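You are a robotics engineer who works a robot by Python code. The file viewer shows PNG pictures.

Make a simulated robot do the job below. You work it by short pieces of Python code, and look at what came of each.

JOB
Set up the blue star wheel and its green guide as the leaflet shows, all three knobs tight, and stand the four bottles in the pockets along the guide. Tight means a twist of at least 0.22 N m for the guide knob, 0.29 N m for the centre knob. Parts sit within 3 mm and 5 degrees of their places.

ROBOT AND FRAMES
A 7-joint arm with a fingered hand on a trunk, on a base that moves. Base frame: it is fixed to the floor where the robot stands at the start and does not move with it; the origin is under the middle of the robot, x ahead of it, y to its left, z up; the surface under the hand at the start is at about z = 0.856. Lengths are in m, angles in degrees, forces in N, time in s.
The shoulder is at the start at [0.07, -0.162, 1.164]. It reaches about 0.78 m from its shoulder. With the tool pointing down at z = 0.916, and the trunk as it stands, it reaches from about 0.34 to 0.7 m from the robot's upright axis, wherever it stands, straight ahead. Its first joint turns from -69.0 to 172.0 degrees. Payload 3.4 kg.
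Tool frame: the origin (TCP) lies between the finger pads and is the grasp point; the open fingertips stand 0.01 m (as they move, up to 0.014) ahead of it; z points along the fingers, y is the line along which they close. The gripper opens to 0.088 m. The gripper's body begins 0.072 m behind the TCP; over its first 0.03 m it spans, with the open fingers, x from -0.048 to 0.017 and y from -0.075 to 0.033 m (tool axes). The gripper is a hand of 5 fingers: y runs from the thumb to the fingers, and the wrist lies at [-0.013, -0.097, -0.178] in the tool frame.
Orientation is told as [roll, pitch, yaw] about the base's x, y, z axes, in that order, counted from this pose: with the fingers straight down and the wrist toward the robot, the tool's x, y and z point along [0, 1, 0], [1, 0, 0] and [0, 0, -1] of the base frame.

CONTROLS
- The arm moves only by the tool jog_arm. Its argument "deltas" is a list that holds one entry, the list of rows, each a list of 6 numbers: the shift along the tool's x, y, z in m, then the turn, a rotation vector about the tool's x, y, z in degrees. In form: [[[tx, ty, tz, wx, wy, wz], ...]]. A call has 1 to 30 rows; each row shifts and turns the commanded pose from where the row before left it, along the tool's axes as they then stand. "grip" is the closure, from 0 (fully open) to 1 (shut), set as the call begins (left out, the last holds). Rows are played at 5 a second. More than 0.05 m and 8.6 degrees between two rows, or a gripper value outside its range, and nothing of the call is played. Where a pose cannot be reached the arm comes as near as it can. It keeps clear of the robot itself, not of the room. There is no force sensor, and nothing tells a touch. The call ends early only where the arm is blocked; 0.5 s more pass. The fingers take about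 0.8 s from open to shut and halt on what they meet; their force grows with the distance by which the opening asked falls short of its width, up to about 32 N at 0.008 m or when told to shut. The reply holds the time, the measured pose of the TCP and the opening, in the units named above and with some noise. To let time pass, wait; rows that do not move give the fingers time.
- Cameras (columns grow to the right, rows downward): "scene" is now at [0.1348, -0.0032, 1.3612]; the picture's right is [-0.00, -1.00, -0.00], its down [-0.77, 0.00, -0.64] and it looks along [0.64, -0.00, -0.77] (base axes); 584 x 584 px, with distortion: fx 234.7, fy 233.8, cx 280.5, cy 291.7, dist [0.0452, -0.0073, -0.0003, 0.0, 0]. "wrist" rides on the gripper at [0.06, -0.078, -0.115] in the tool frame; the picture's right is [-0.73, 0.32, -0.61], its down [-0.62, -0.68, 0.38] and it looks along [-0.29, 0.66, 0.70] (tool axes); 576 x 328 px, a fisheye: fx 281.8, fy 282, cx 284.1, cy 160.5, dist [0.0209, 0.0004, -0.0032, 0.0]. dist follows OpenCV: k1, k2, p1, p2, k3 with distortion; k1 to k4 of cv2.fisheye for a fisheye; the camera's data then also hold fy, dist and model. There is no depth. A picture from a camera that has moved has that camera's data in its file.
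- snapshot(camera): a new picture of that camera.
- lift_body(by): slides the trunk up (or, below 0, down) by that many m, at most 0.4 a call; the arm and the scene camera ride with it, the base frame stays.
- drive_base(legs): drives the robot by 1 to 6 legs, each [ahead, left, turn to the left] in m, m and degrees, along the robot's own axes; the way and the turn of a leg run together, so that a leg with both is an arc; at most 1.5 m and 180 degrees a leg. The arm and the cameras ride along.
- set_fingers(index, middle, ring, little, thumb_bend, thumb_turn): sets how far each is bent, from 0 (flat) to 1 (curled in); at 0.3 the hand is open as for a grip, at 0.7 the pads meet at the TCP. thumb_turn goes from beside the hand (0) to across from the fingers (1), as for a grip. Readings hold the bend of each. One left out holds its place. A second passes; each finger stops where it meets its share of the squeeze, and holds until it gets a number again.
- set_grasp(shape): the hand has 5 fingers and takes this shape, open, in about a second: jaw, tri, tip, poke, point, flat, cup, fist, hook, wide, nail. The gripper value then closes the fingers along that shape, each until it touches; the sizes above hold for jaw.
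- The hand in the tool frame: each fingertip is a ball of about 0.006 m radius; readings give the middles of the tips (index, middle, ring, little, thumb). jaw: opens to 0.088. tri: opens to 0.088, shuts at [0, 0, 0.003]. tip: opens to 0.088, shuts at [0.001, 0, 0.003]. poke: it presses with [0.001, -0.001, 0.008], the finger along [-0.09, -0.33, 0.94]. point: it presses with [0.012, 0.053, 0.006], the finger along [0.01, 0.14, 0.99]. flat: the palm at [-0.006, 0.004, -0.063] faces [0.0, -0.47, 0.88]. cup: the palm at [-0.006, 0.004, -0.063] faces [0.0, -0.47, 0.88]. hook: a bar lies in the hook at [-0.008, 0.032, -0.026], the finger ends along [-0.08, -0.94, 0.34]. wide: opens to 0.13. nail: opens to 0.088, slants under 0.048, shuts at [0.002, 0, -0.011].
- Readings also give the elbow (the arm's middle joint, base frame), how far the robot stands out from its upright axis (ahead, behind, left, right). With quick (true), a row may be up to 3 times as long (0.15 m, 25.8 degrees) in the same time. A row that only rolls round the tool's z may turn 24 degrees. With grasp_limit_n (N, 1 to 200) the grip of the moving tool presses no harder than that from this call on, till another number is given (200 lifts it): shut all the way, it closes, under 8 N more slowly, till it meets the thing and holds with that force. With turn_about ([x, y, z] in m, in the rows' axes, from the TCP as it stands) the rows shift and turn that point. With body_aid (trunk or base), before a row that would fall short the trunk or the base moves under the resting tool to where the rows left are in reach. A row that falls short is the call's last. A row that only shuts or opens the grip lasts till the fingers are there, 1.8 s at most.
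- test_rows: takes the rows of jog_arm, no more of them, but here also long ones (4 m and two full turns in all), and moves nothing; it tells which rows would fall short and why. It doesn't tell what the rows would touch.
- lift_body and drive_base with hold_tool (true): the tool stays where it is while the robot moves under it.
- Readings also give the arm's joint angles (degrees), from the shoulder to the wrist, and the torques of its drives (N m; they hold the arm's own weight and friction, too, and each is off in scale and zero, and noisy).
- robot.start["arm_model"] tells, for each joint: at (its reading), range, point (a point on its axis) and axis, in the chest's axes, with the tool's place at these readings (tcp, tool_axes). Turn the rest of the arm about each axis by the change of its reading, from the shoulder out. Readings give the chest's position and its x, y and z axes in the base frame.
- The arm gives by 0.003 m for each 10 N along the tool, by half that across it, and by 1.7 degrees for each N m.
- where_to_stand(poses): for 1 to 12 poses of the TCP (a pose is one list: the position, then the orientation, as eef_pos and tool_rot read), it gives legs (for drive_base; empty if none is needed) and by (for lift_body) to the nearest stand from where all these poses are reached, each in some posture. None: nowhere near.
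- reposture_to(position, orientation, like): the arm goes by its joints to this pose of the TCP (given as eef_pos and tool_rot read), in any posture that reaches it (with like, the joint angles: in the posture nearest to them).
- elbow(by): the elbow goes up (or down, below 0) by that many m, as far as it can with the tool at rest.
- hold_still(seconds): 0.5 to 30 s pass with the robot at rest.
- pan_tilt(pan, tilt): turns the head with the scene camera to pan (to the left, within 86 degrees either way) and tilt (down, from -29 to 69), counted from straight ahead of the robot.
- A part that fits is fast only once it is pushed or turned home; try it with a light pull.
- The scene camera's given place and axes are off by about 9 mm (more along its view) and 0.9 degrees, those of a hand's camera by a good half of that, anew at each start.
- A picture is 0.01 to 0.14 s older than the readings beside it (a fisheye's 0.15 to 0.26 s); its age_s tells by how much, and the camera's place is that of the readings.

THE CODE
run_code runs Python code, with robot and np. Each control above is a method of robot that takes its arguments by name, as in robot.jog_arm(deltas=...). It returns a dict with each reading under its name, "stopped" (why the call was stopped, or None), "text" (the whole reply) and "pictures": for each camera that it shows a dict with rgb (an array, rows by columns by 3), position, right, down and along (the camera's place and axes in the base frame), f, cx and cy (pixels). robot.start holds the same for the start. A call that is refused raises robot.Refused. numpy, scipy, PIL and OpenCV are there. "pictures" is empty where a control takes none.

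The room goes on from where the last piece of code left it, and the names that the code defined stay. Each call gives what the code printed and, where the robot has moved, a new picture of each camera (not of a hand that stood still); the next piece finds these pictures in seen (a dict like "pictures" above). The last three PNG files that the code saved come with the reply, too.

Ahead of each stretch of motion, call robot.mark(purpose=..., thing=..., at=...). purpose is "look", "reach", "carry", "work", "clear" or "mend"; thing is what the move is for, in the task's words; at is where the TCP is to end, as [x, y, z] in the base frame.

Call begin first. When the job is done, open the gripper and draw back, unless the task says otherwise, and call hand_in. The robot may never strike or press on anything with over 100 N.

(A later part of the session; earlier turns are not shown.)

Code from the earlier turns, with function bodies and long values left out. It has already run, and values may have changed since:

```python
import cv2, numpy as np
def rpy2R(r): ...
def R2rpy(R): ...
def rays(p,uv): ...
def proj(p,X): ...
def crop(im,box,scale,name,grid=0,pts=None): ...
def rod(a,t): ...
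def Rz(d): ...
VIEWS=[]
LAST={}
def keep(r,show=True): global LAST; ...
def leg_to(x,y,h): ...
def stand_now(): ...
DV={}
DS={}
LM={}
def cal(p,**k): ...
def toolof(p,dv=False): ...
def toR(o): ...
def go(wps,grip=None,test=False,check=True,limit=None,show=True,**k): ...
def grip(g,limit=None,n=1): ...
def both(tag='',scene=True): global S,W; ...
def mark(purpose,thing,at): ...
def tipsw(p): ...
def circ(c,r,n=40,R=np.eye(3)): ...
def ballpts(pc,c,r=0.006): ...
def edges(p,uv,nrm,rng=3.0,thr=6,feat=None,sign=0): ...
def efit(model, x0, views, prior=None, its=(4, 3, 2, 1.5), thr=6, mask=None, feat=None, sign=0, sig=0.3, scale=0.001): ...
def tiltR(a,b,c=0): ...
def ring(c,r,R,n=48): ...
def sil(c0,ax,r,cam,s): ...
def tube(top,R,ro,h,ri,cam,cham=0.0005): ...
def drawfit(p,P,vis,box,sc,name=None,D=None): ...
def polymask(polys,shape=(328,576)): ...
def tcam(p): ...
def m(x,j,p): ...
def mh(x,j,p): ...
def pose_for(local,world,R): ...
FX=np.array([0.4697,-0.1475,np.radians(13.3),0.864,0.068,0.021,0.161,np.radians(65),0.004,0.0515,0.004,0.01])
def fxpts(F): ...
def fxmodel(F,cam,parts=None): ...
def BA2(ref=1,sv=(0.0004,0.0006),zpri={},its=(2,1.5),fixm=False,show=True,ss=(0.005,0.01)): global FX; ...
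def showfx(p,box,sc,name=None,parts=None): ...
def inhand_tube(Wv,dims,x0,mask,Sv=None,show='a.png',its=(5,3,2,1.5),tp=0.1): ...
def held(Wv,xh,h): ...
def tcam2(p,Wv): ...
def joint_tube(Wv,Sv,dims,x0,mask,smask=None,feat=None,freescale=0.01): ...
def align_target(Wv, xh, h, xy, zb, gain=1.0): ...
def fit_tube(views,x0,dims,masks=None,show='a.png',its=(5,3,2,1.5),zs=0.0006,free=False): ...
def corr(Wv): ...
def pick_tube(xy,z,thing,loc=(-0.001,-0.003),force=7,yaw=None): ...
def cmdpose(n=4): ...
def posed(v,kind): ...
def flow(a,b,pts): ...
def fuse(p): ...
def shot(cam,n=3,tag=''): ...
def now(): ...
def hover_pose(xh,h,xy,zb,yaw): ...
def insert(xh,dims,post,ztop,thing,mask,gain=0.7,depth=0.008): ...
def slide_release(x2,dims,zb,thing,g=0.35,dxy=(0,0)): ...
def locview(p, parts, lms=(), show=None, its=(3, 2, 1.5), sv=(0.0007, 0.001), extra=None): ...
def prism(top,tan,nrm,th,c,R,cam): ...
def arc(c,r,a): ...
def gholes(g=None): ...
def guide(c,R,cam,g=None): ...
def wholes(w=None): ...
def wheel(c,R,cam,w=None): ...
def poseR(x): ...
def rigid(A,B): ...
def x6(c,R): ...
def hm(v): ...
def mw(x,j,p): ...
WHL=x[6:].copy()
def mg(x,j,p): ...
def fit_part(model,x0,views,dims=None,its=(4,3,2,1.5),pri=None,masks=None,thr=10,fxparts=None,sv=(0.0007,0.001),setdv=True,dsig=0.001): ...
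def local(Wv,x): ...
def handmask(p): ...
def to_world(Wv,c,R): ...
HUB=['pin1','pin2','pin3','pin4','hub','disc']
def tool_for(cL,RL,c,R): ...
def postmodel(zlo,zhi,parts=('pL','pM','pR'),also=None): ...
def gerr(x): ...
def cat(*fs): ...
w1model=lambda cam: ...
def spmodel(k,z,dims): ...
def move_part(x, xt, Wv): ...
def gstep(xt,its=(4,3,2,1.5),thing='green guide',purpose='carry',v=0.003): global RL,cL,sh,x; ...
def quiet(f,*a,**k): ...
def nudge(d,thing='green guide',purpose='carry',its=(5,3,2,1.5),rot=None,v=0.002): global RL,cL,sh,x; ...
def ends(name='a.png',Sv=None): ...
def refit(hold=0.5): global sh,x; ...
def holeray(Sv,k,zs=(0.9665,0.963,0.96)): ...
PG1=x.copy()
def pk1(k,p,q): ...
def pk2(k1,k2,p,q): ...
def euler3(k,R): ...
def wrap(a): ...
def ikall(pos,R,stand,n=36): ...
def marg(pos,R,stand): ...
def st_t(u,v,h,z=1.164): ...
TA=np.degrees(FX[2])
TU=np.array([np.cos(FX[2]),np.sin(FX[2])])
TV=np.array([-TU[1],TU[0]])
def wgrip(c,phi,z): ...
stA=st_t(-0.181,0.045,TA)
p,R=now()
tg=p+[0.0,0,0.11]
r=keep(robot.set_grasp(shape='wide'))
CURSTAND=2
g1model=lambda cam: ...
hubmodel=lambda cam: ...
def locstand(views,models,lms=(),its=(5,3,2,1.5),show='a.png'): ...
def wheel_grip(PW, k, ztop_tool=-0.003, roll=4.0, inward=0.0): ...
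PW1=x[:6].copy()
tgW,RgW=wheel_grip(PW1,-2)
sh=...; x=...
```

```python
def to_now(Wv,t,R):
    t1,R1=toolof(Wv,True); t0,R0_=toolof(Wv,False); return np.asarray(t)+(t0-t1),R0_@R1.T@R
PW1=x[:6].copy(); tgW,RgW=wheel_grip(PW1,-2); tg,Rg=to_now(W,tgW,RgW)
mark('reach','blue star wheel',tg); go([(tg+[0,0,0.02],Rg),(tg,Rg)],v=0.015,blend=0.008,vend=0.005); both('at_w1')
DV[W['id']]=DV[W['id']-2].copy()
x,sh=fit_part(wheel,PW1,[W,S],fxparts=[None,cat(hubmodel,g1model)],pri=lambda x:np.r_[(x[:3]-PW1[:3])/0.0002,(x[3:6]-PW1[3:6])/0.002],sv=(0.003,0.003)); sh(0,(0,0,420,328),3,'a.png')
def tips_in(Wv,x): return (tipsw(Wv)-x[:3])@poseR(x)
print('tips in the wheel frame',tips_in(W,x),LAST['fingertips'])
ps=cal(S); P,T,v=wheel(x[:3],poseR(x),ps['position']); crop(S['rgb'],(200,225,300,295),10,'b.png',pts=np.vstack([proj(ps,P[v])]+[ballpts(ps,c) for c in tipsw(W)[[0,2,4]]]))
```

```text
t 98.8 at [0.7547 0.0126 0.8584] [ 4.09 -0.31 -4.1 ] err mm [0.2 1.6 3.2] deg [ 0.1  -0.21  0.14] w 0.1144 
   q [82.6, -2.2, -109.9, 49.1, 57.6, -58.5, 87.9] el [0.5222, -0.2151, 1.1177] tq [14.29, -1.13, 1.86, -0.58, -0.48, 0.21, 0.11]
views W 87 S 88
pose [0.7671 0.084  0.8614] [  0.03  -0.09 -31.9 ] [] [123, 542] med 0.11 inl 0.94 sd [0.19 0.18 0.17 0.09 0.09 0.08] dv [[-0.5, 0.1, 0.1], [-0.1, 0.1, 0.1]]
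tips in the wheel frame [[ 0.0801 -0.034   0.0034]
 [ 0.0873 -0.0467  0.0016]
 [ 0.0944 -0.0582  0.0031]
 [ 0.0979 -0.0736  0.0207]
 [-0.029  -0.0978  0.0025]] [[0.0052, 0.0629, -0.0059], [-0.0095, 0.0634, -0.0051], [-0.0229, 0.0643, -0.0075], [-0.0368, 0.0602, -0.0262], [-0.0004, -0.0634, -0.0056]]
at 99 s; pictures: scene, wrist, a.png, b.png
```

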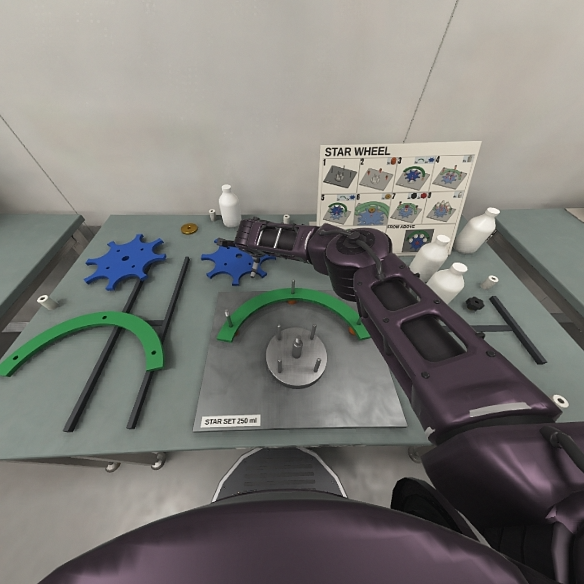

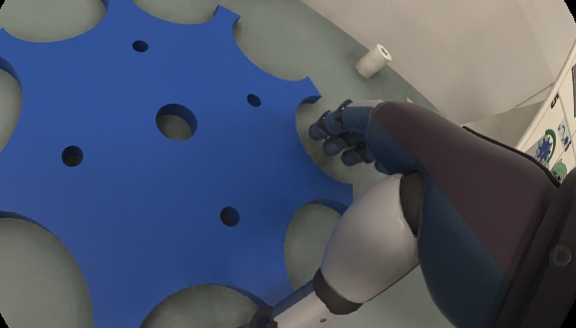

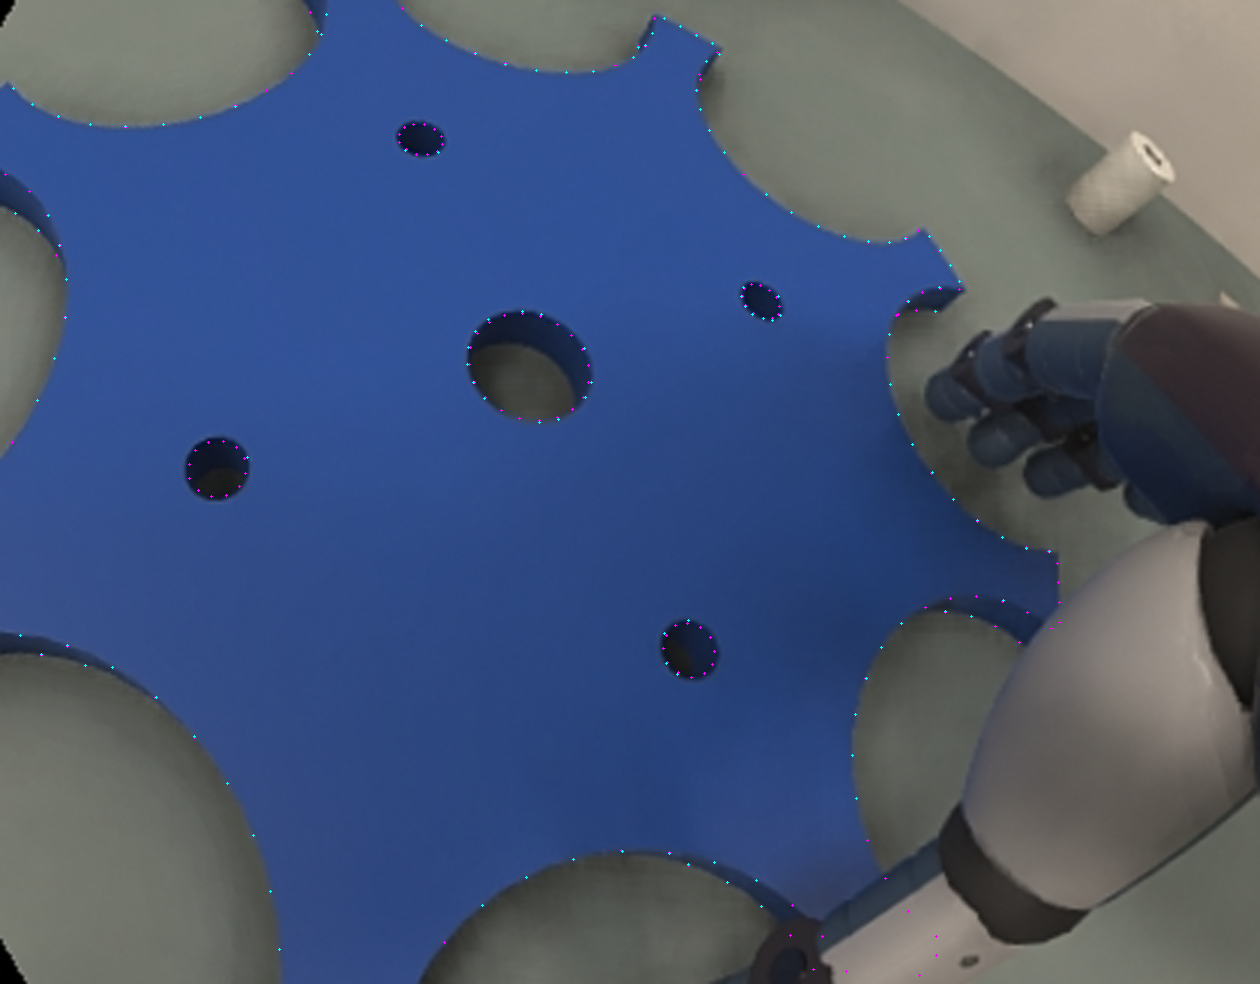

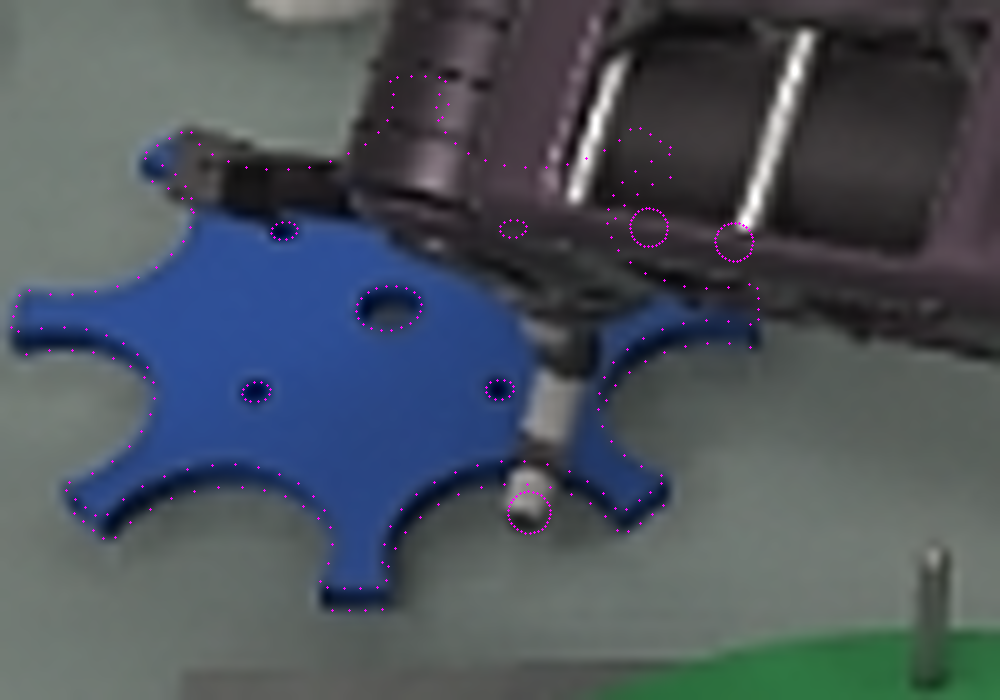

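```python
PW1=x[:6].copy()
mark('reach','blue star wheel',now()[0])
r=keep(robot.set_fingers(index=0.7,ring=0.7,thumb_bend=0.7)); print(r['fingertips'],r['bend'],r['joint torques']); both('w1_closed')
x,sh=fit_part(wheel,PW1,[W,S],fxparts=[None,cat(hubmodel,g1model)],its=(6,4,3,2,1.5)); sh(0,(100,40,420,328),4,'a.png'); print('tips in the wheel frame',tips_in(W,x))
```

```text
t 100.1 pos [0.755, 0.013, 0.8595] rot [4.1, 0.0, -4.0] w 0.0839 q [82.7, -2.3, -109.7, 48.8, 58.2, -58.5, 87.3] stop None
[[0.0028, 0.0485, 0.0014], [-0.0095, 0.0634, -0.0051], [-0.0285, 0.0472, -0.0004], [-0.0368, 0.0602, -0.0262], [-0.0122, -0.0487, -0.0007]] [0.33, 0.21, 0.33, 0.11, 0.0, 1.0] [11.56, -0.65, 1.41, -0.95, -0.21, -0.11, -0.03]
views W 89 S 90
pose [0.7617 0.0821 0.8615] [  0.07  -0.03 -30.71] [] [109, 563] med 0.10 inl 0.95 sd [0.52 0.32 0.55 0.08 0.08 0.06] dv [[-0.6, 0.2, -0.3], [-0.1, 0.1, 0.1]]
tips in the wheel frame [[ 0.0712 -0.039  -0.0037]
 [ 0.0902 -0.0437  0.0019]
 [ 0.0841 -0.0676 -0.0041]
 [ 0.1003 -0.0708  0.0211]
 [-0.0088 -0.0962 -0.0027]]
at 100 s; pictures: scene, wrist, a.png
```

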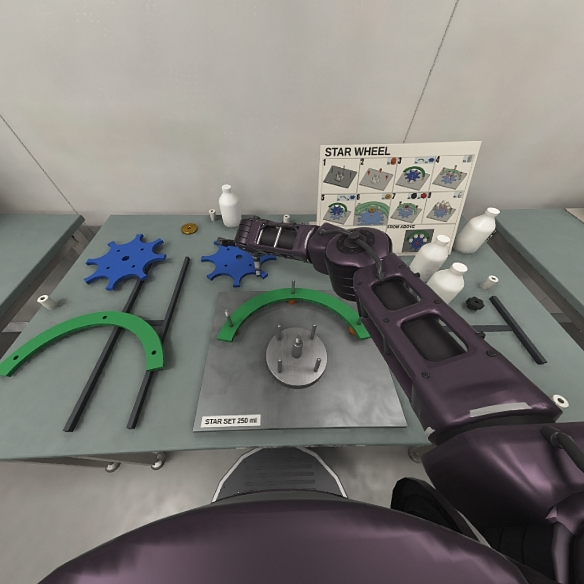

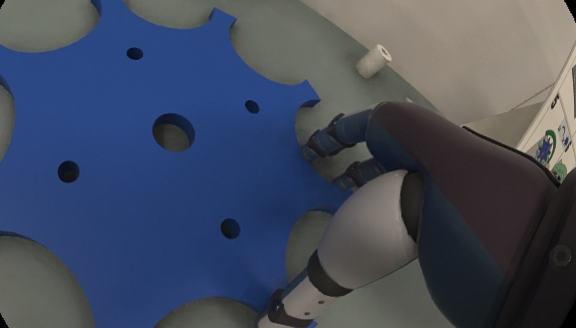

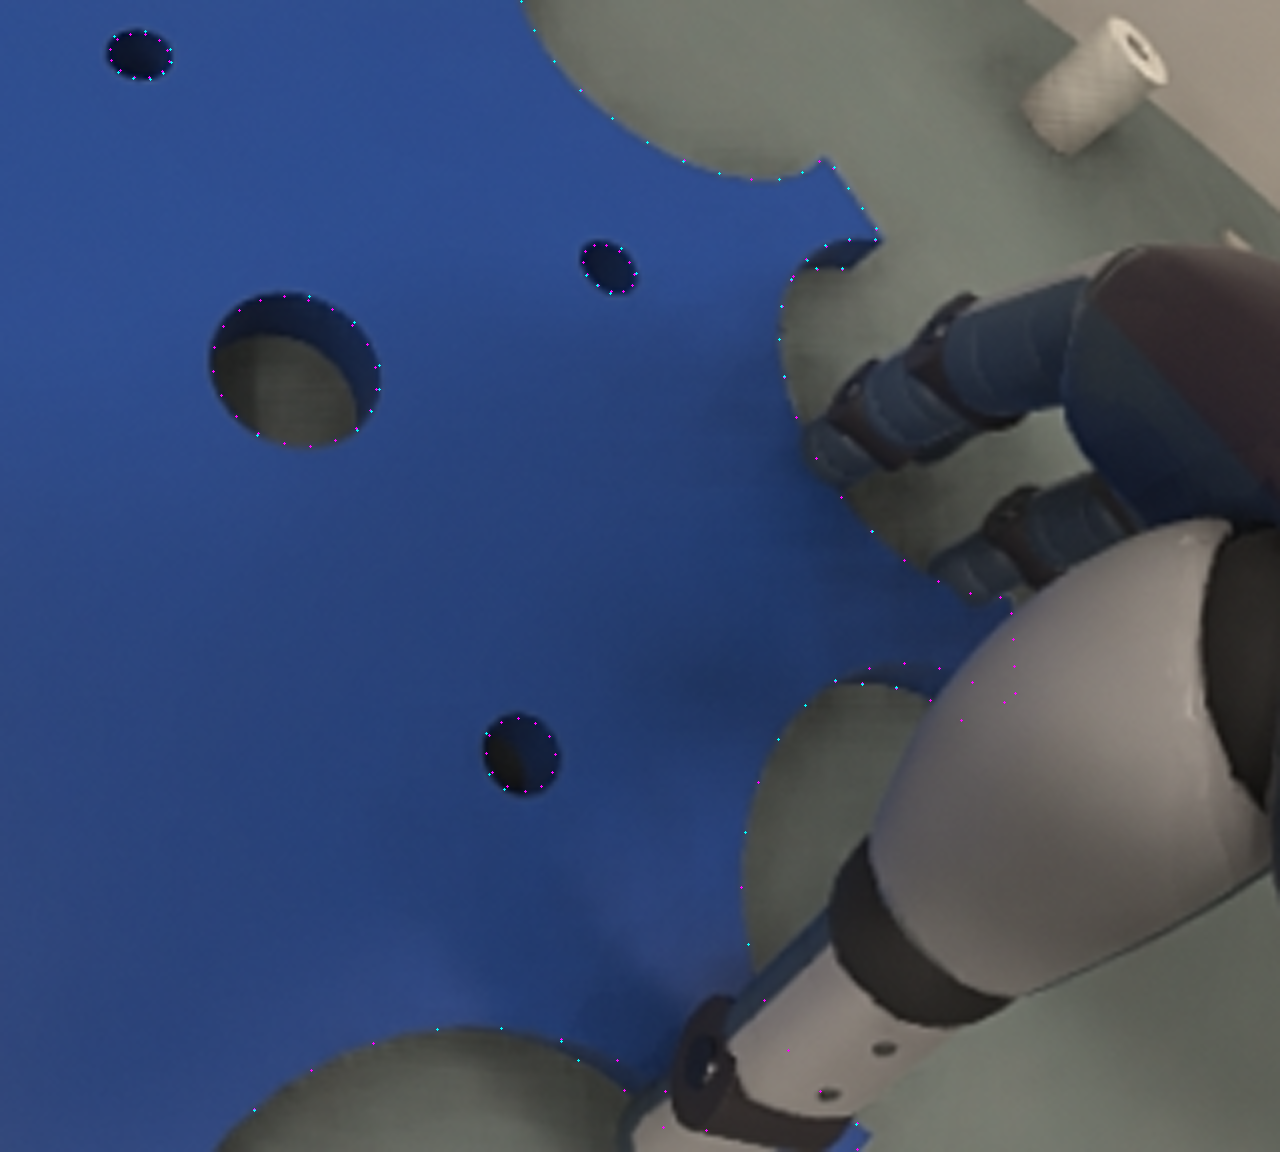

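```python
cL,RL=local(W,x); p,R=now(); tg=p+[0,0,0.02]; mark('carry','blue star wheel',tg)
go([(tg,R)],v=0.006,vend=0.005); both('w1_lift'); print(LAST['fingertips'],LAST['bend'])
x,sh=fit_part(wheel,to_world(W,cL,RL),[W,S],fxparts=[None,cat(hubmodel,g1model)],its=(12,8,6,4,3,2,1.5)); sh(0,(0,0,420,328),3,'a.png'); print('tips in the wheel frame',tips_in(W,x))
sh(1,(180,215,300,295),8,'b.png')
```

```text
t 101.6 at [0.7546 0.0109 0.8769] [ 4.04 -0.31 -4.1 ] err mm [-0.4 -1.5 -2.3] deg [-0.02 -0.25 -0.08] w 0.0291 
   q [83.6, -0.4, -105.7, 52.3, 55.8, -62.0, 86.9] el [0.5253, -0.2237, 1.1237] tq [13.7, -1.13, 2.18, -0.82, -0.53, 0.3, 0.02]
views W 91 S 92
[[0.0059, 0.0288, 0.004], [-0.0095, 0.0634, -0.0051], [-0.0302, 0.0285, 0.0006], [-0.0368, 0.0602, -0.0262], [-0.0122, -0.0105, 0.0019]] [0.49, 0.21, 0.5, 0.1, 0.71, 1.0]
pose [0.7563 0.0809 0.8619] [  0.03  -0.02 -31.  ] [] [7, 574] med 0.11 inl 0.94 sd [0.94 0.47 0.98 0.18 0.18 0.11] dv [[-8.6, -0.0, -17.2], [-0.1, 0.1, 0.0]]
tips in the wheel frame [[ 0.0501 -0.0468 -0.0056]
 [ 0.0882 -0.0454  0.0026]
 [ 0.0662 -0.0793 -0.0047]
 [ 0.0982 -0.0725  0.0217]
 [ 0.0233 -0.0808 -0.005 ]]
at 102 s; pictures: scene, wrist, a.png, b.png
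```

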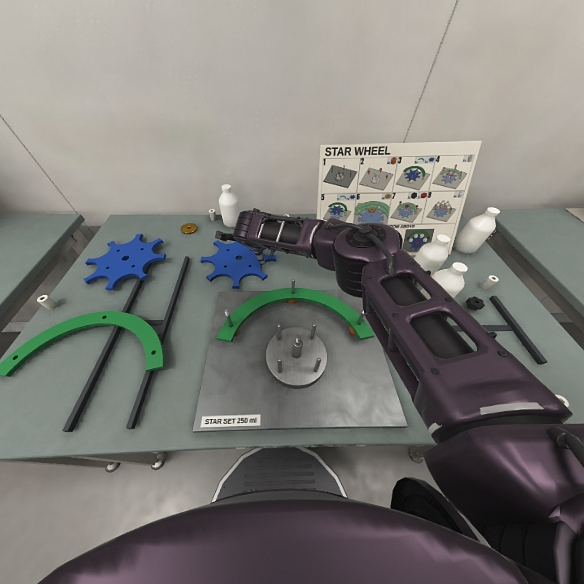

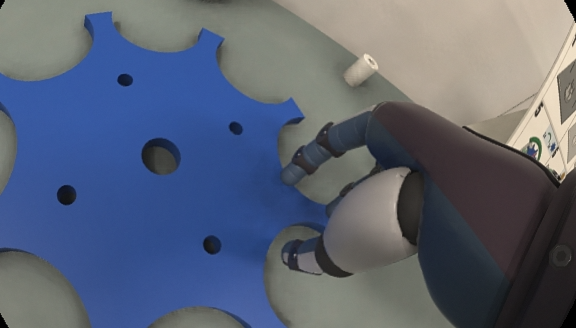

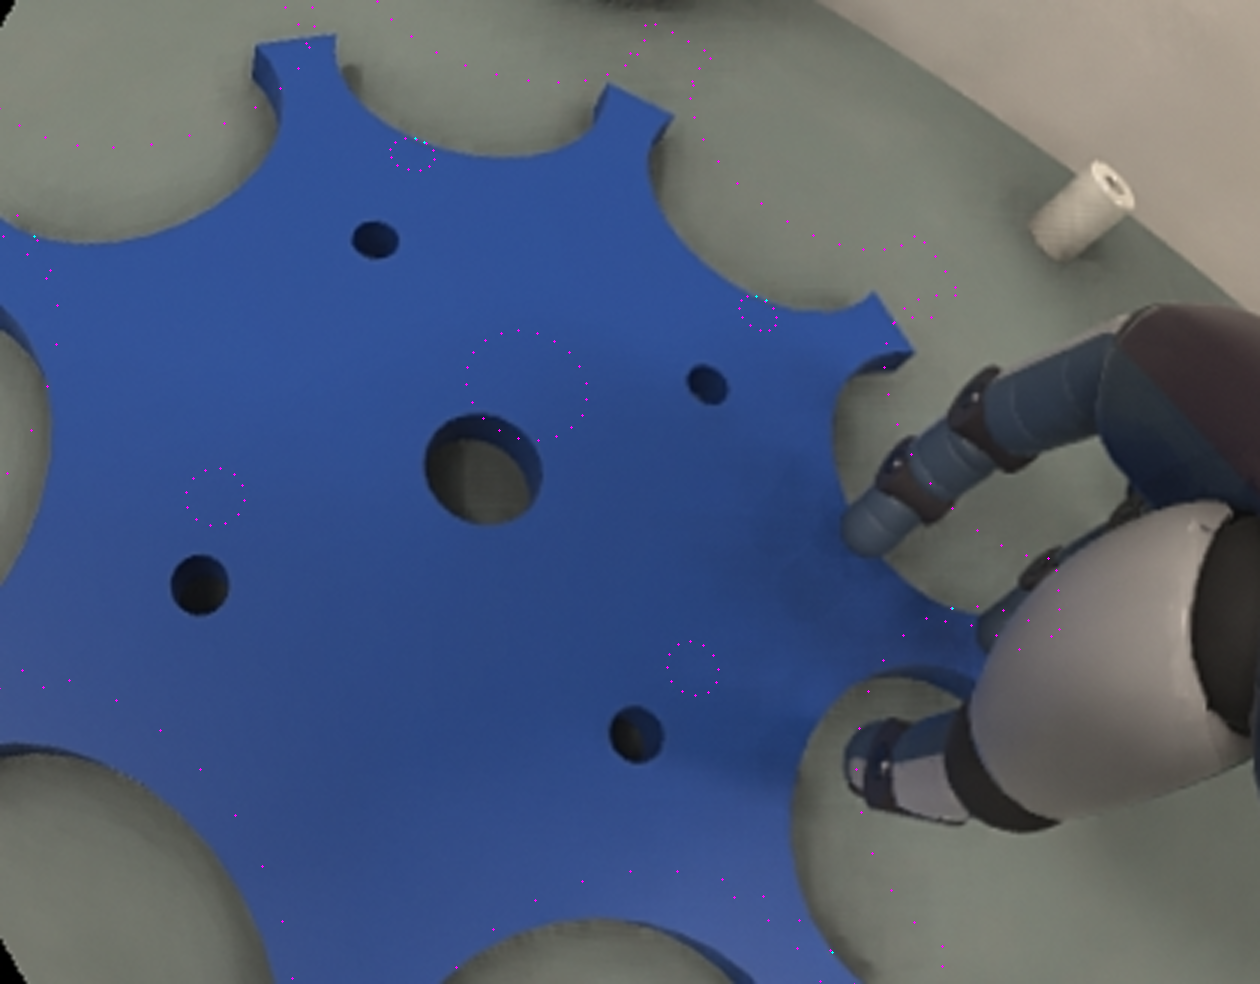

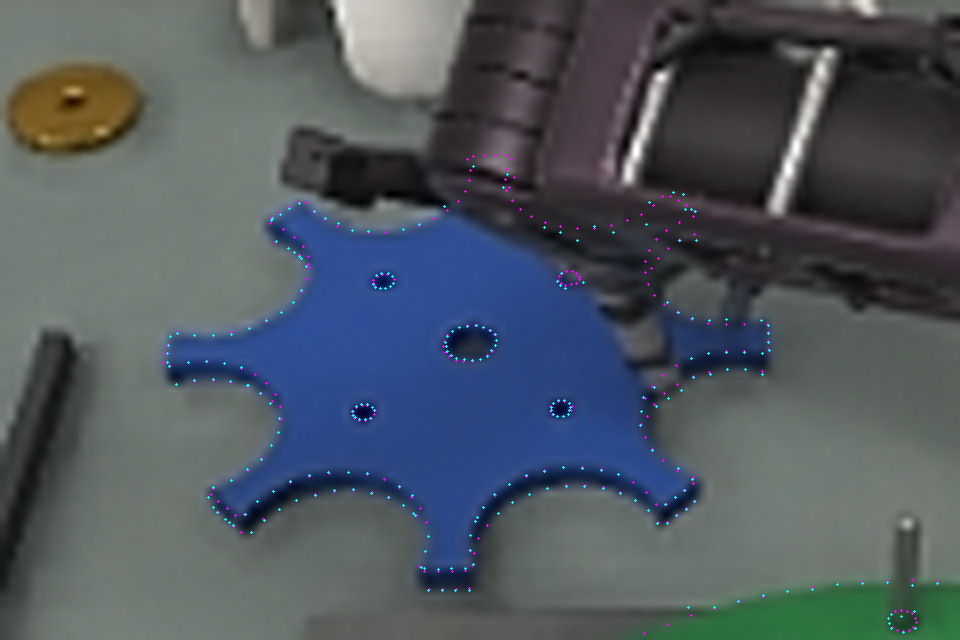

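```python
DV[W['id']]=np.zeros(6)
PW1=np.r_[0.7563,0.0809,0.8615,0,0,np.radians(-31.0)]
x,sh=fit_part(wheel,PW1,[W,S],fxparts=[None,cat(hubmodel,g1model)],its=(6,4,3,2,1.5),pri=lambda x:np.r_[(x[2]-0.8615)/0.0003,x[3:5]/0.002],sv=(0.0015,0.002)); PW1=x[:6].copy()
st=stand_now()
def bgrip(c,yaw,z): return np.r_[np.array(c[:2])-0.043*np.array([np.cos(np.radians(yaw)),np.sin(np.radians(yaw))]),z],(0,0,yaw)
print('pick',[(y,marg(*bgrip(PW1,y,0.86),st)) for y in (-8.5,36.5,81.5)])
for du,dz in ((0,0),(0,0.08),(-0.06,0)):
    s2=(st[0]+du*TU[0],st[1]+du*TU[1],st[2],st[3]+dz)
    print('place',du,dz,[(y,[marg(*bgrip(FX,y,z),s2) for z in (0.95,1.0)]) for y in (-9.4,35.6,80.6,125.6)])
def onx(v,uv,x0):
    q=tcam(v); d=rays(q,uv)[0]; return q['position']+d*(x0-q['position'][0])/d[0]
v=VIEWS[8]; print('index PIP, DIP, tip',onx(v,(325.5,128),0.013),onx(v,(300,149),0.012),v['r']['fingertips'][0],'thumb IP',onx(v,(261,284),0.008),v['r']['fingertips'][4])
# shaft shoulder and stud
pc=cal(VIEWS[35]); pts=np.vstack([proj(pc,circ(np.r_[FX[:2],z],r)) for z,r in ((0.9637,0.004),(0.938,0.009))]); crop(VIEWS[35]['rgb'],(15,35,75,135),10,'a.png',pts=pts)
```

```text
pose [0.7565 0.0811 0.8615] [ -0.01  -0.03 -31.09] [] [133, 585] med 0.11 inl 0.92 sd [0.36 0.27 0.28 0.08 0.09 0.09] dv [[-0.6, 0.7, 0.3], [-0.1, 0.1, -0.0]]
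pick [(-8.5, -1), (36.5, 24), (81.5, -1)]
place 0 0 [(-9.4, [-1, -1]), (35.6, [-1, -1]), (80.6, [-1, -1]), (125.6, [23, 23])]
place 0 0.08 [(-9.4, [1, -1]), (35.6, [-1, -1]), (80.6, [5, 0]), (125.6, [28, 25])]
place -0.06 0 [(-9.4, [4, 3]), (35.6, [-1, -1]), (80.6, [12, 12]), (125.6, [26, 21])]
index PIP, DIP, tip [ 0.013   0.0413 -0.0299] [ 0.012   0.0382 -0.0094] [0.0068, 0.0343, 0.0033] thumb IP [ 0.008  -0.0411 -0.0187] [0.0004, -0.0348, 0.0022]
at 102 s; pictures: a.png
```

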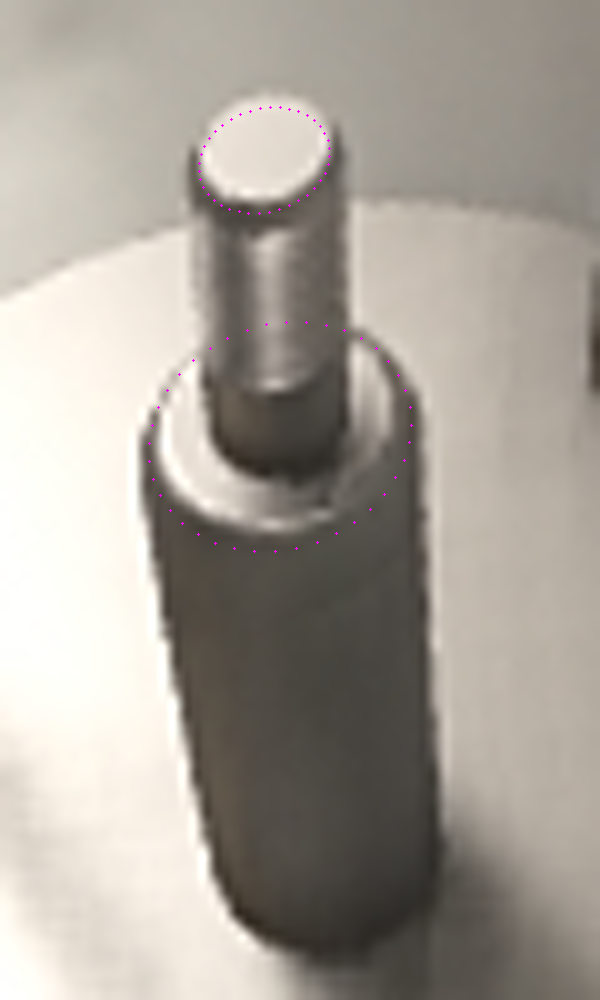

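```python
def bore_grip(PW,k,ztop_tool=-0.0025,yi=0.0425,xi=0.001):
    Rw=poseR(PW); a=k*45+22.5; Rl=rpy2R((0,0,a))
    tl=-Rl@np.array([xi,yi,ztop_tool]); return PW[:3]+Rw@tl,Rw@Rl
tgW,RgW=bore_grip(PW1,1); print(tgW,R2rpy(RgW))
p,R=now(); mark('mend','blue star wheel',tgW+[0,0,0.04])
go([(p+[0,0,0.02],R),(tgW+[0,0,0.06],RgW)],v=0.03,grip=0.3)
r=keep(robot.set_grasp(shape='tip')); print(r['fingertips'])
go([(tgW+[0,0,0.03],RgW)],v=0.015,grip=0.16); both('hover_w1b'); print(LAST['fingertips'],LAST['bend'])
WPRI=lambda x:np.r_[(x[:3]-PW1[:3])/0.0003,(x[3:6]-PW1[3:6])/0.002]
x,sh=fit_part(wheel,PW1,[W,S],fxparts=[None,cat(hubmodel,g1model)],pri=WPRI,sv=(0.0015,0.002),its=(6,4,3,2,1.5)); sh(0,(0,0,420,328),3,'a.png'); print(tips_in(W,x))
```

```text
[0.7229 0.0551 0.859 ] [-0.0263 -0.0199 36.4107]
t 103.8 at [0.7224 0.0569 0.9204] [ 0.05  0.01 36.36] err mm [-0.6  1.9  1.4] deg [ 0.05  0.07 -0.05] w 0.0921 
   q [86.7, 3.0, -99.9, 59.1, 66.9, -50.3, 44.4] el [0.5349, -0.2395, 1.1431] tq [13.78, -0.86, 2.78, -0.34, -0.24, 0.58, 0.03]
t 104.7 pos [0.7215, 0.0587, 0.9209] rot [0.0, -0.1, 36.2] w 0.0808 q [86.7, 3.0, -99.9, 59.1, 66.9, -50.3, 44.5] stop None
[[-0.0006, 0.0484, 0.0009], [-0.0067, -0.0024, -0.0365], [-0.0213, -0.006, -0.0423], [-0.0307, -0.0066, -0.0462], [-0.0003, -0.051, 0.0018]]
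t 106.0 at [0.7235 0.055  0.8881] [ 0.03 -0.05 36.24] err mm [ 0.6 -0.1 -0.9] deg [ 0.06  0.01 -0.17] w 0.0765 
   q [83.1, 2.3, -100.5, 56.8, 64.4, -47.6, 44.6] el [0.5296, -0.2366, 1.1245] tq [13.68, -1.22, 2.63, -0.22, -0.2, 0.53, 0.03]
views W 93 S 94
[[0.0003, 0.0427, 0.0039], [-0.0066, -0.0028, -0.0403], [-0.0215, -0.0057, -0.0473], [-0.0314, -0.0076, -0.0516], [0.0001, -0.0443, 0.0031]] [0.36, 0.93, 0.95, 0.96, 0.35, 0.99]
pose [0.7565 0.0811 0.8614] [ -0.01  -0.01 -31.11] [] [123, 555] med 0.12 inl 0.95 sd [0.23 0.2  0.23 0.08 0.08 0.07] dv [[-1.3, 0.7, 0.3], [-0.1, 0.1, 0.0]]
[[-0.0003 -0.      0.023 ]
 [-0.0114 -0.0447  0.0671]
 [ 0.0013 -0.0531  0.0741]
 [ 0.0097 -0.0587  0.0784]
 [-0.0336 -0.0804  0.0237]]
at 106 s; pictures: scene, wrist, a.png
```

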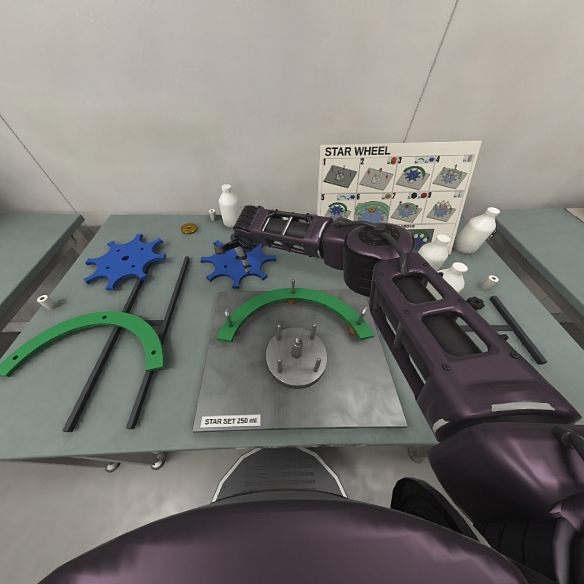

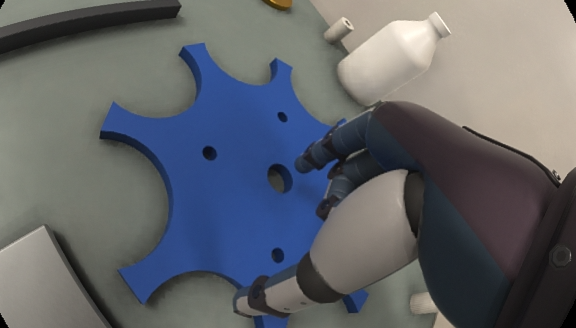

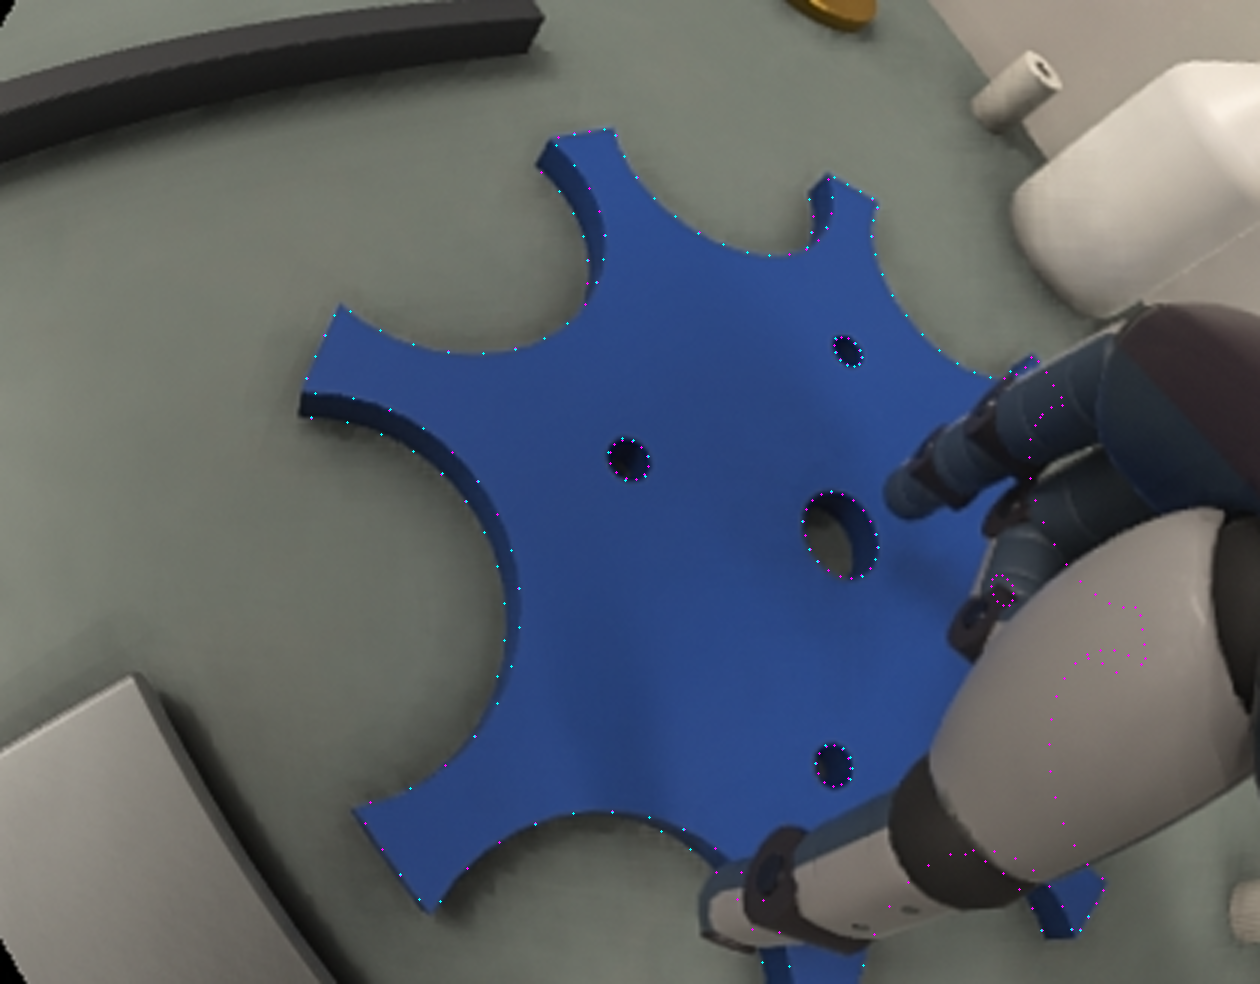

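```python
PW1=x[:6].copy(); ti=tips_in(W,x)[0]; p,R=now(); tg=p-poseR(x)@np.array([ti[0],ti[1],ti[2]+0.005])
mark('reach','blue star wheel',tg); go([(tg,R)],v=0.012,vend=0.004); both('at_w1b')
x,sh=fit_part(wheel,PW1,[W,S],fxparts=[None,cat(hubmodel,g1model)],pri=WPRI,sv=(0.0015,0.002),its=(6,4,3,2,1.5)); sh(0,(180,100,400,328),4,'a.png'); print(tips_in(W,x)[[0,4]])
```

```text
t 107.2 at [0.7242 0.0547 0.8606] [ 0.02  0.03 36.29] err mm [ 0.4 -0.2  0.4] deg [-0.06  0.06  0.05] w 0.0765 
   q [81.6, 1.0, -103.7, 53.8, 65.1, -44.0, 44.8] el [0.5287, -0.2285, 1.1111] tq [13.98, -0.8, 2.39, 0.0, -0.38, 0.54, 0.16]
views W 95 S 96
pose [0.7566 0.0811 0.8615] [ -0.01  -0.06 -31.09] [] [111, 547] med 0.10 inl 0.94 sd [0.24 0.2  0.24 0.08 0.08 0.07] dv [[-0.8, 0.6, 1.5], [-0.0, 0.1, -0.0]]
[[ 0.001   0.0003 -0.0034]
 [-0.0323 -0.0801 -0.0025]]
at 107 s; pictures: scene, wrist, a.png
```

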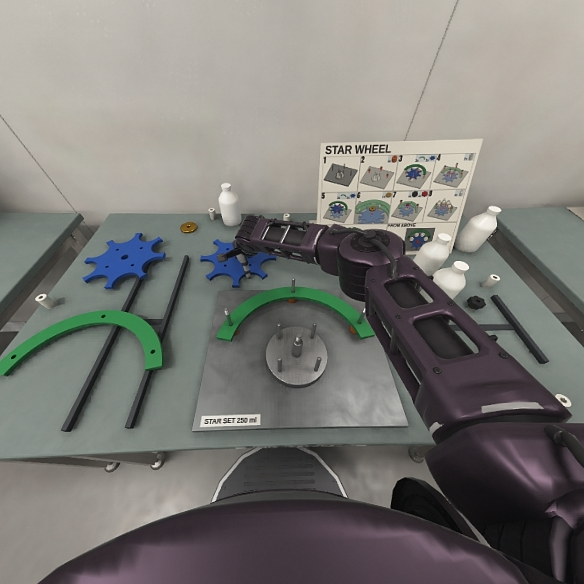

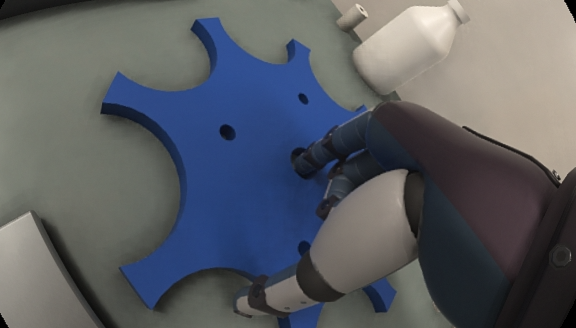

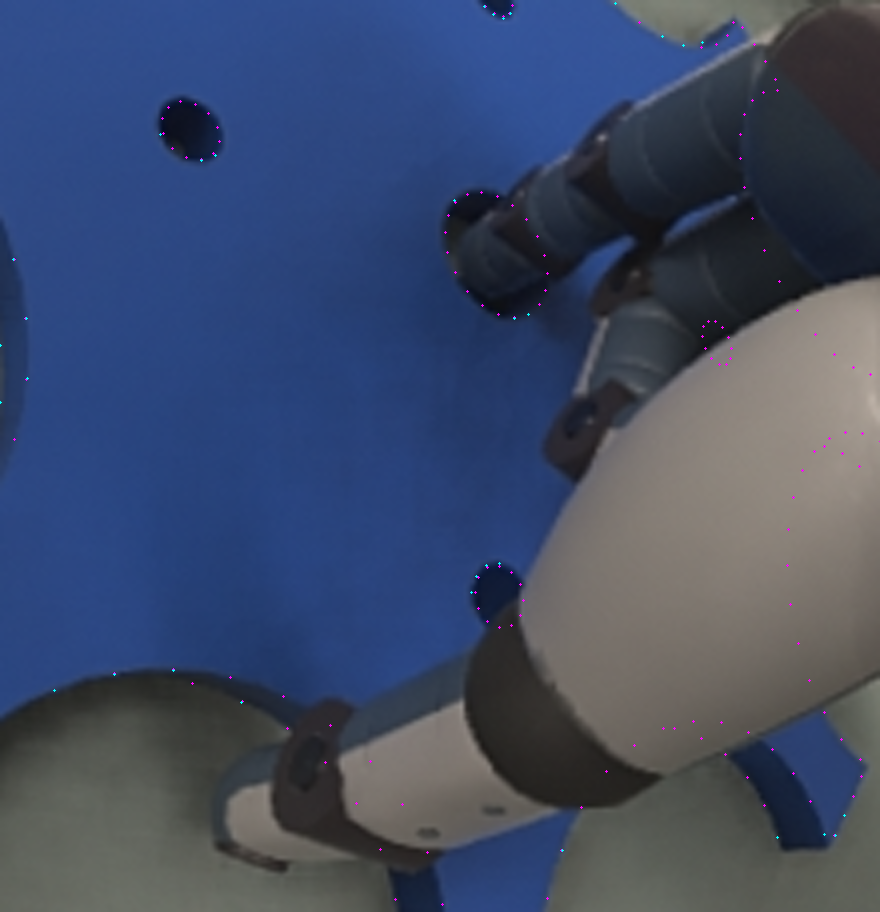

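```python
p,R=now(); tg=p+[0,0,-0.0027]; mark('reach','blue star wheel',tg); go([(tg,R)],v=0.003,vend=0.003)
r=grip(1.0,22); print(r['joint torques']); both('w1_grip2')
x,sh=fit_part(wheel,PW1,[W,S],fxparts=[None,cat(hubmodel,g1model)],sv=(0.0015,0.002),its=(8,6,4,3,2,1.5)); print(tips_in(W,x)[[0,4]])
cL,RL=local(W,x); p,R=now(); tg=p+[0,0,0.02]; mark('carry','blue star wheel',tg)
go([(tg,R)],v=0.006,vend=0.005); both('w1_lift2'); print(LAST['fingertips'],LAST['bend'])
x,sh=fit_part(wheel,to_world(W,cL,RL),[W,S],fxparts=[None,cat(hubmodel,g1model)],its=(12,8,6,4,3,2,1.5)); sh(0,(0,0,420,328),3,'a.png'); print(tips_in(W,x)[[0,4]])
```

```text
t 108.3 at [0.7241 0.0537 0.8592] [ 0.01 -0.13 36.27] err mm [-0.  -0.9  1.3] deg [ 0.09 -0.13 -0.02] w 0.0775 
   q [81.4, 0.9, -103.7, 53.5, 64.9, -43.8, 44.8] el [0.5298, -0.2302, 1.1095] tq [12.18, -0.77, 1.82, -0.14, 0.01, 0.12, 0.0]
grip 1.0 w 0.0745 tips [[-0.0003, 0.0349, 0.005], [-0.0073, -0.0027, -0.0474], [-0.0212, -0.0056, -0.0526], [-0.03, -0.0069, -0.0572], [-0.0002, -0.0352, 0.004]] bend [0.42, 0.98, 0.99, 1.0, 0.37, 1.0] None
[11.76, -0.04, 1.59, 0.18, -0.14, 0.16, 0.07]
views W 97 S 98
pose [0.7566 0.0807 0.862 ] [ -0.08  -0.   -30.96] [] [120, 546] med 0.10 inl 0.95 sd [0.83 0.47 0.89 0.11 0.11 0.09] dv [[-1.8, -0.0, 0.2], [-0.0, 0.1, 0.0]]
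[[-0.0017 -0.007  -0.0072]
 [-0.0289 -0.0716 -0.0064]]
t 110.4 at [0.7239 0.0547 0.8773] [ 0.03  0.06 36.21] err mm [-1.1 -0.4 -2.1] deg [-0.14  0.13 -0.09] w 0.0729 
   q [83.4, 1.9, -102.6, 56.1, 65.6, -46.1, 45.0] el [0.53, -0.2322, 1.1194] tq [14.89, -0.95, 3.04, -0.51, -0.36, 0.73, 0.05]
views W 99 S 100
[[0.0, 0.0339, 0.0048], [-0.0071, -0.0016, -0.0495], [-0.0211, -0.0045, -0.0557], [-0.0315, -0.0051, -0.0596], [-0.0012, -0.0339, 0.0043]] [0.42, 1.0, 1.0, 1.0, 0.37, 1.0]
pose [0.7571 0.0805 0.8791] [ -2.41  -0.56 -30.86] [] [103, 525] med 0.12 inl 0.94 sd [0.46 0.32 0.48 0.08 0.08 0.07] dv [[-0.1, 0.4, 0.1], [-0.0, 0.1, 0.0]]
[[-0.0025 -0.0075 -0.0067]
 [-0.0279 -0.0704 -0.0074]]
at 110 s; pictures: scene, wrist, a.png
```

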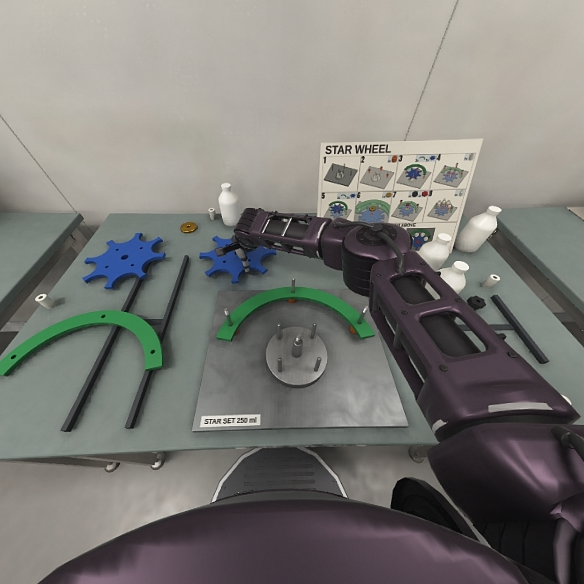

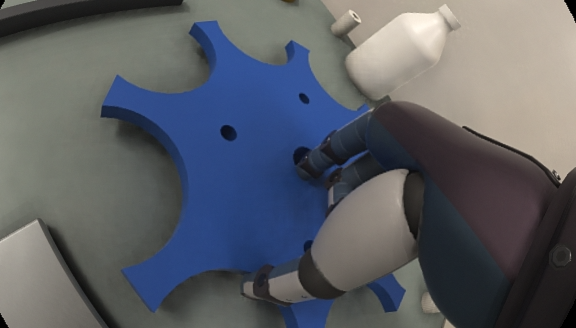

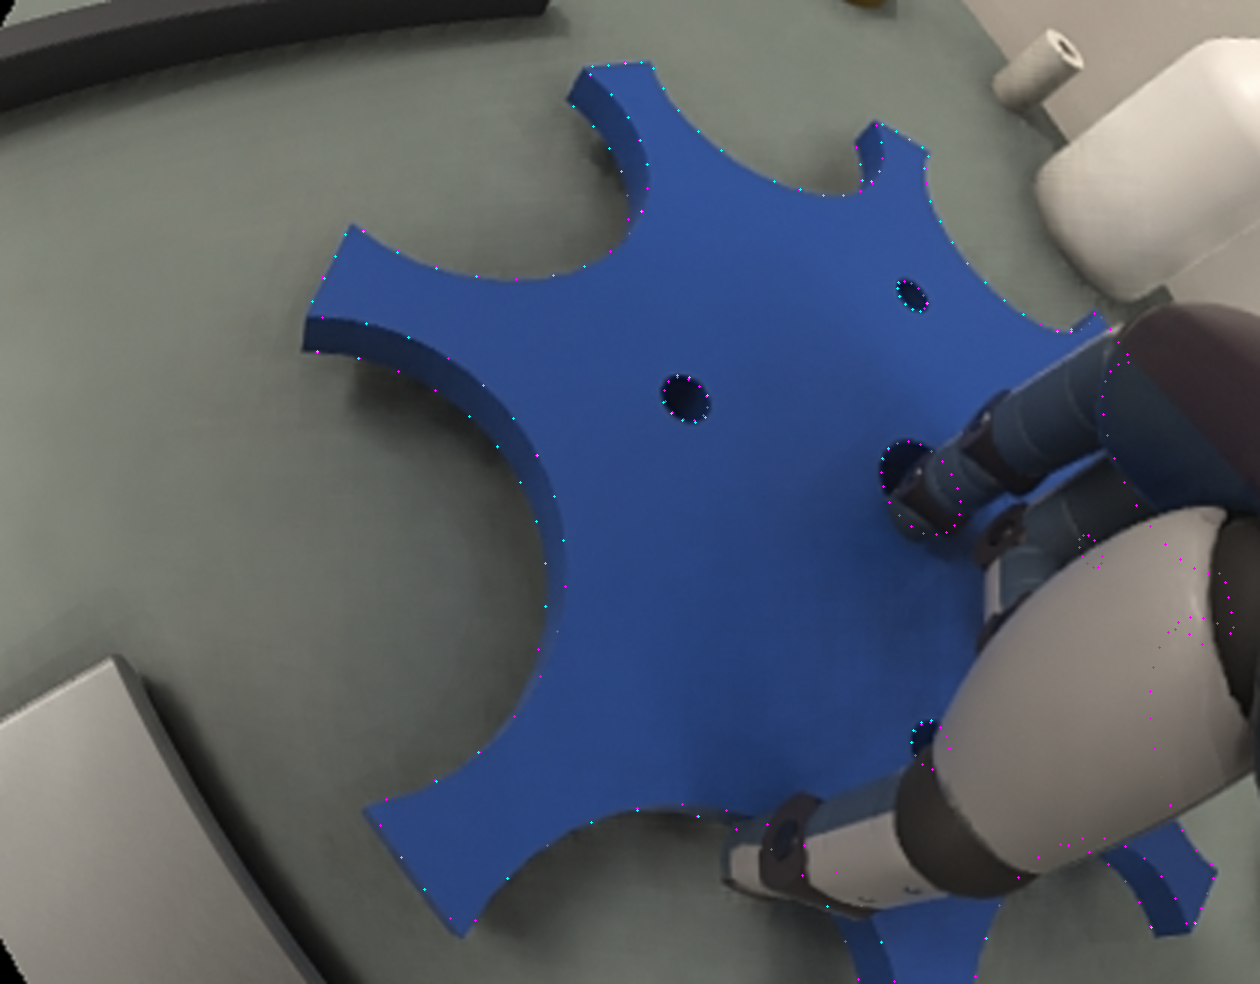

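```python
cL,RL=local(W,x)
yawT=FX[2]+np.radians(45)      # wheel frame yaw at the hub (a pin hole on x)
dth=np.array([np.cos(yawT+np.radians(67.5)),np.sin(yawT+np.radians(67.5))]); print(np.degrees(yawT+np.radians(67.5)))
tg,Rg=tool_for(cL,RL,np.r_[FX[:2]-0.0048*dth,0.988],Rz(np.degrees(yawT))); print(tg,R2rpy(Rg))
p,R=now(); mark('carry','blue star wheel',tg)
wps=[(p+[0,0,0.125],R),([0.60,-0.07,1.015],(0,0,85)),(tg+[0,0,0.028],Rg),(tg,Rg)]
go(wps,v=0.025,w=5); both('w1_hover'); print(LAST['fingertips'])
x,sh=fit_part(wheel,to_world(W,cL,RL),[W,S],fxparts=[g1model,g1model],its=(12,8,6,4,3,2,1.5)); sh(0,(0,0,420,328),3,'a.png'); print(tips_in(W,x)[[0,4]]); sh(1,(200,260,400,420),5,'b.png')
```

```text
125.58980209810511
[ 0.4995 -0.1843  0.9855] [  2.328   -0.9161 125.1244]
t 115.9 at [ 0.5019 -0.1846  0.9856] [  1.99  -0.46 125.25] err mm [ 2.4 -0.2  0.1] deg [-0.18 -0.54  0.12] w 0.0732 
   q [83.7, 53.3, -83.2, 118.3, 117.1, -69.8, -51.1] el [0.488, -0.5008, 1.1501] tq [9.87, 0.97, 3.47, 0.53, 0.79, 0.53, 0.12]
views W 101 S 102
[[-0.0012, 0.0348, 0.0052], [-0.0071, -0.0016, -0.0495], [-0.0211, -0.0045, -0.0557], [-0.0315, -0.0051, -0.0596], [0.0002, -0.0353, 0.0043]]
pose [ 0.4756 -0.1498  0.9856] [-0.71 -1.3  57.81] [] [114, 323] med 0.10 inl 0.95 sd [0.27 0.16 0.41 0.08 0.08 0.05] dv [[-1.5, 0.3, -0.8], [-0.1, -0.0, 0.1]]
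[[-0.0018 -0.0074 -0.006 ]
 [-0.0299 -0.0716 -0.0072]]
at 116 s; pictures: scene, wrist, a.png, b.png
```

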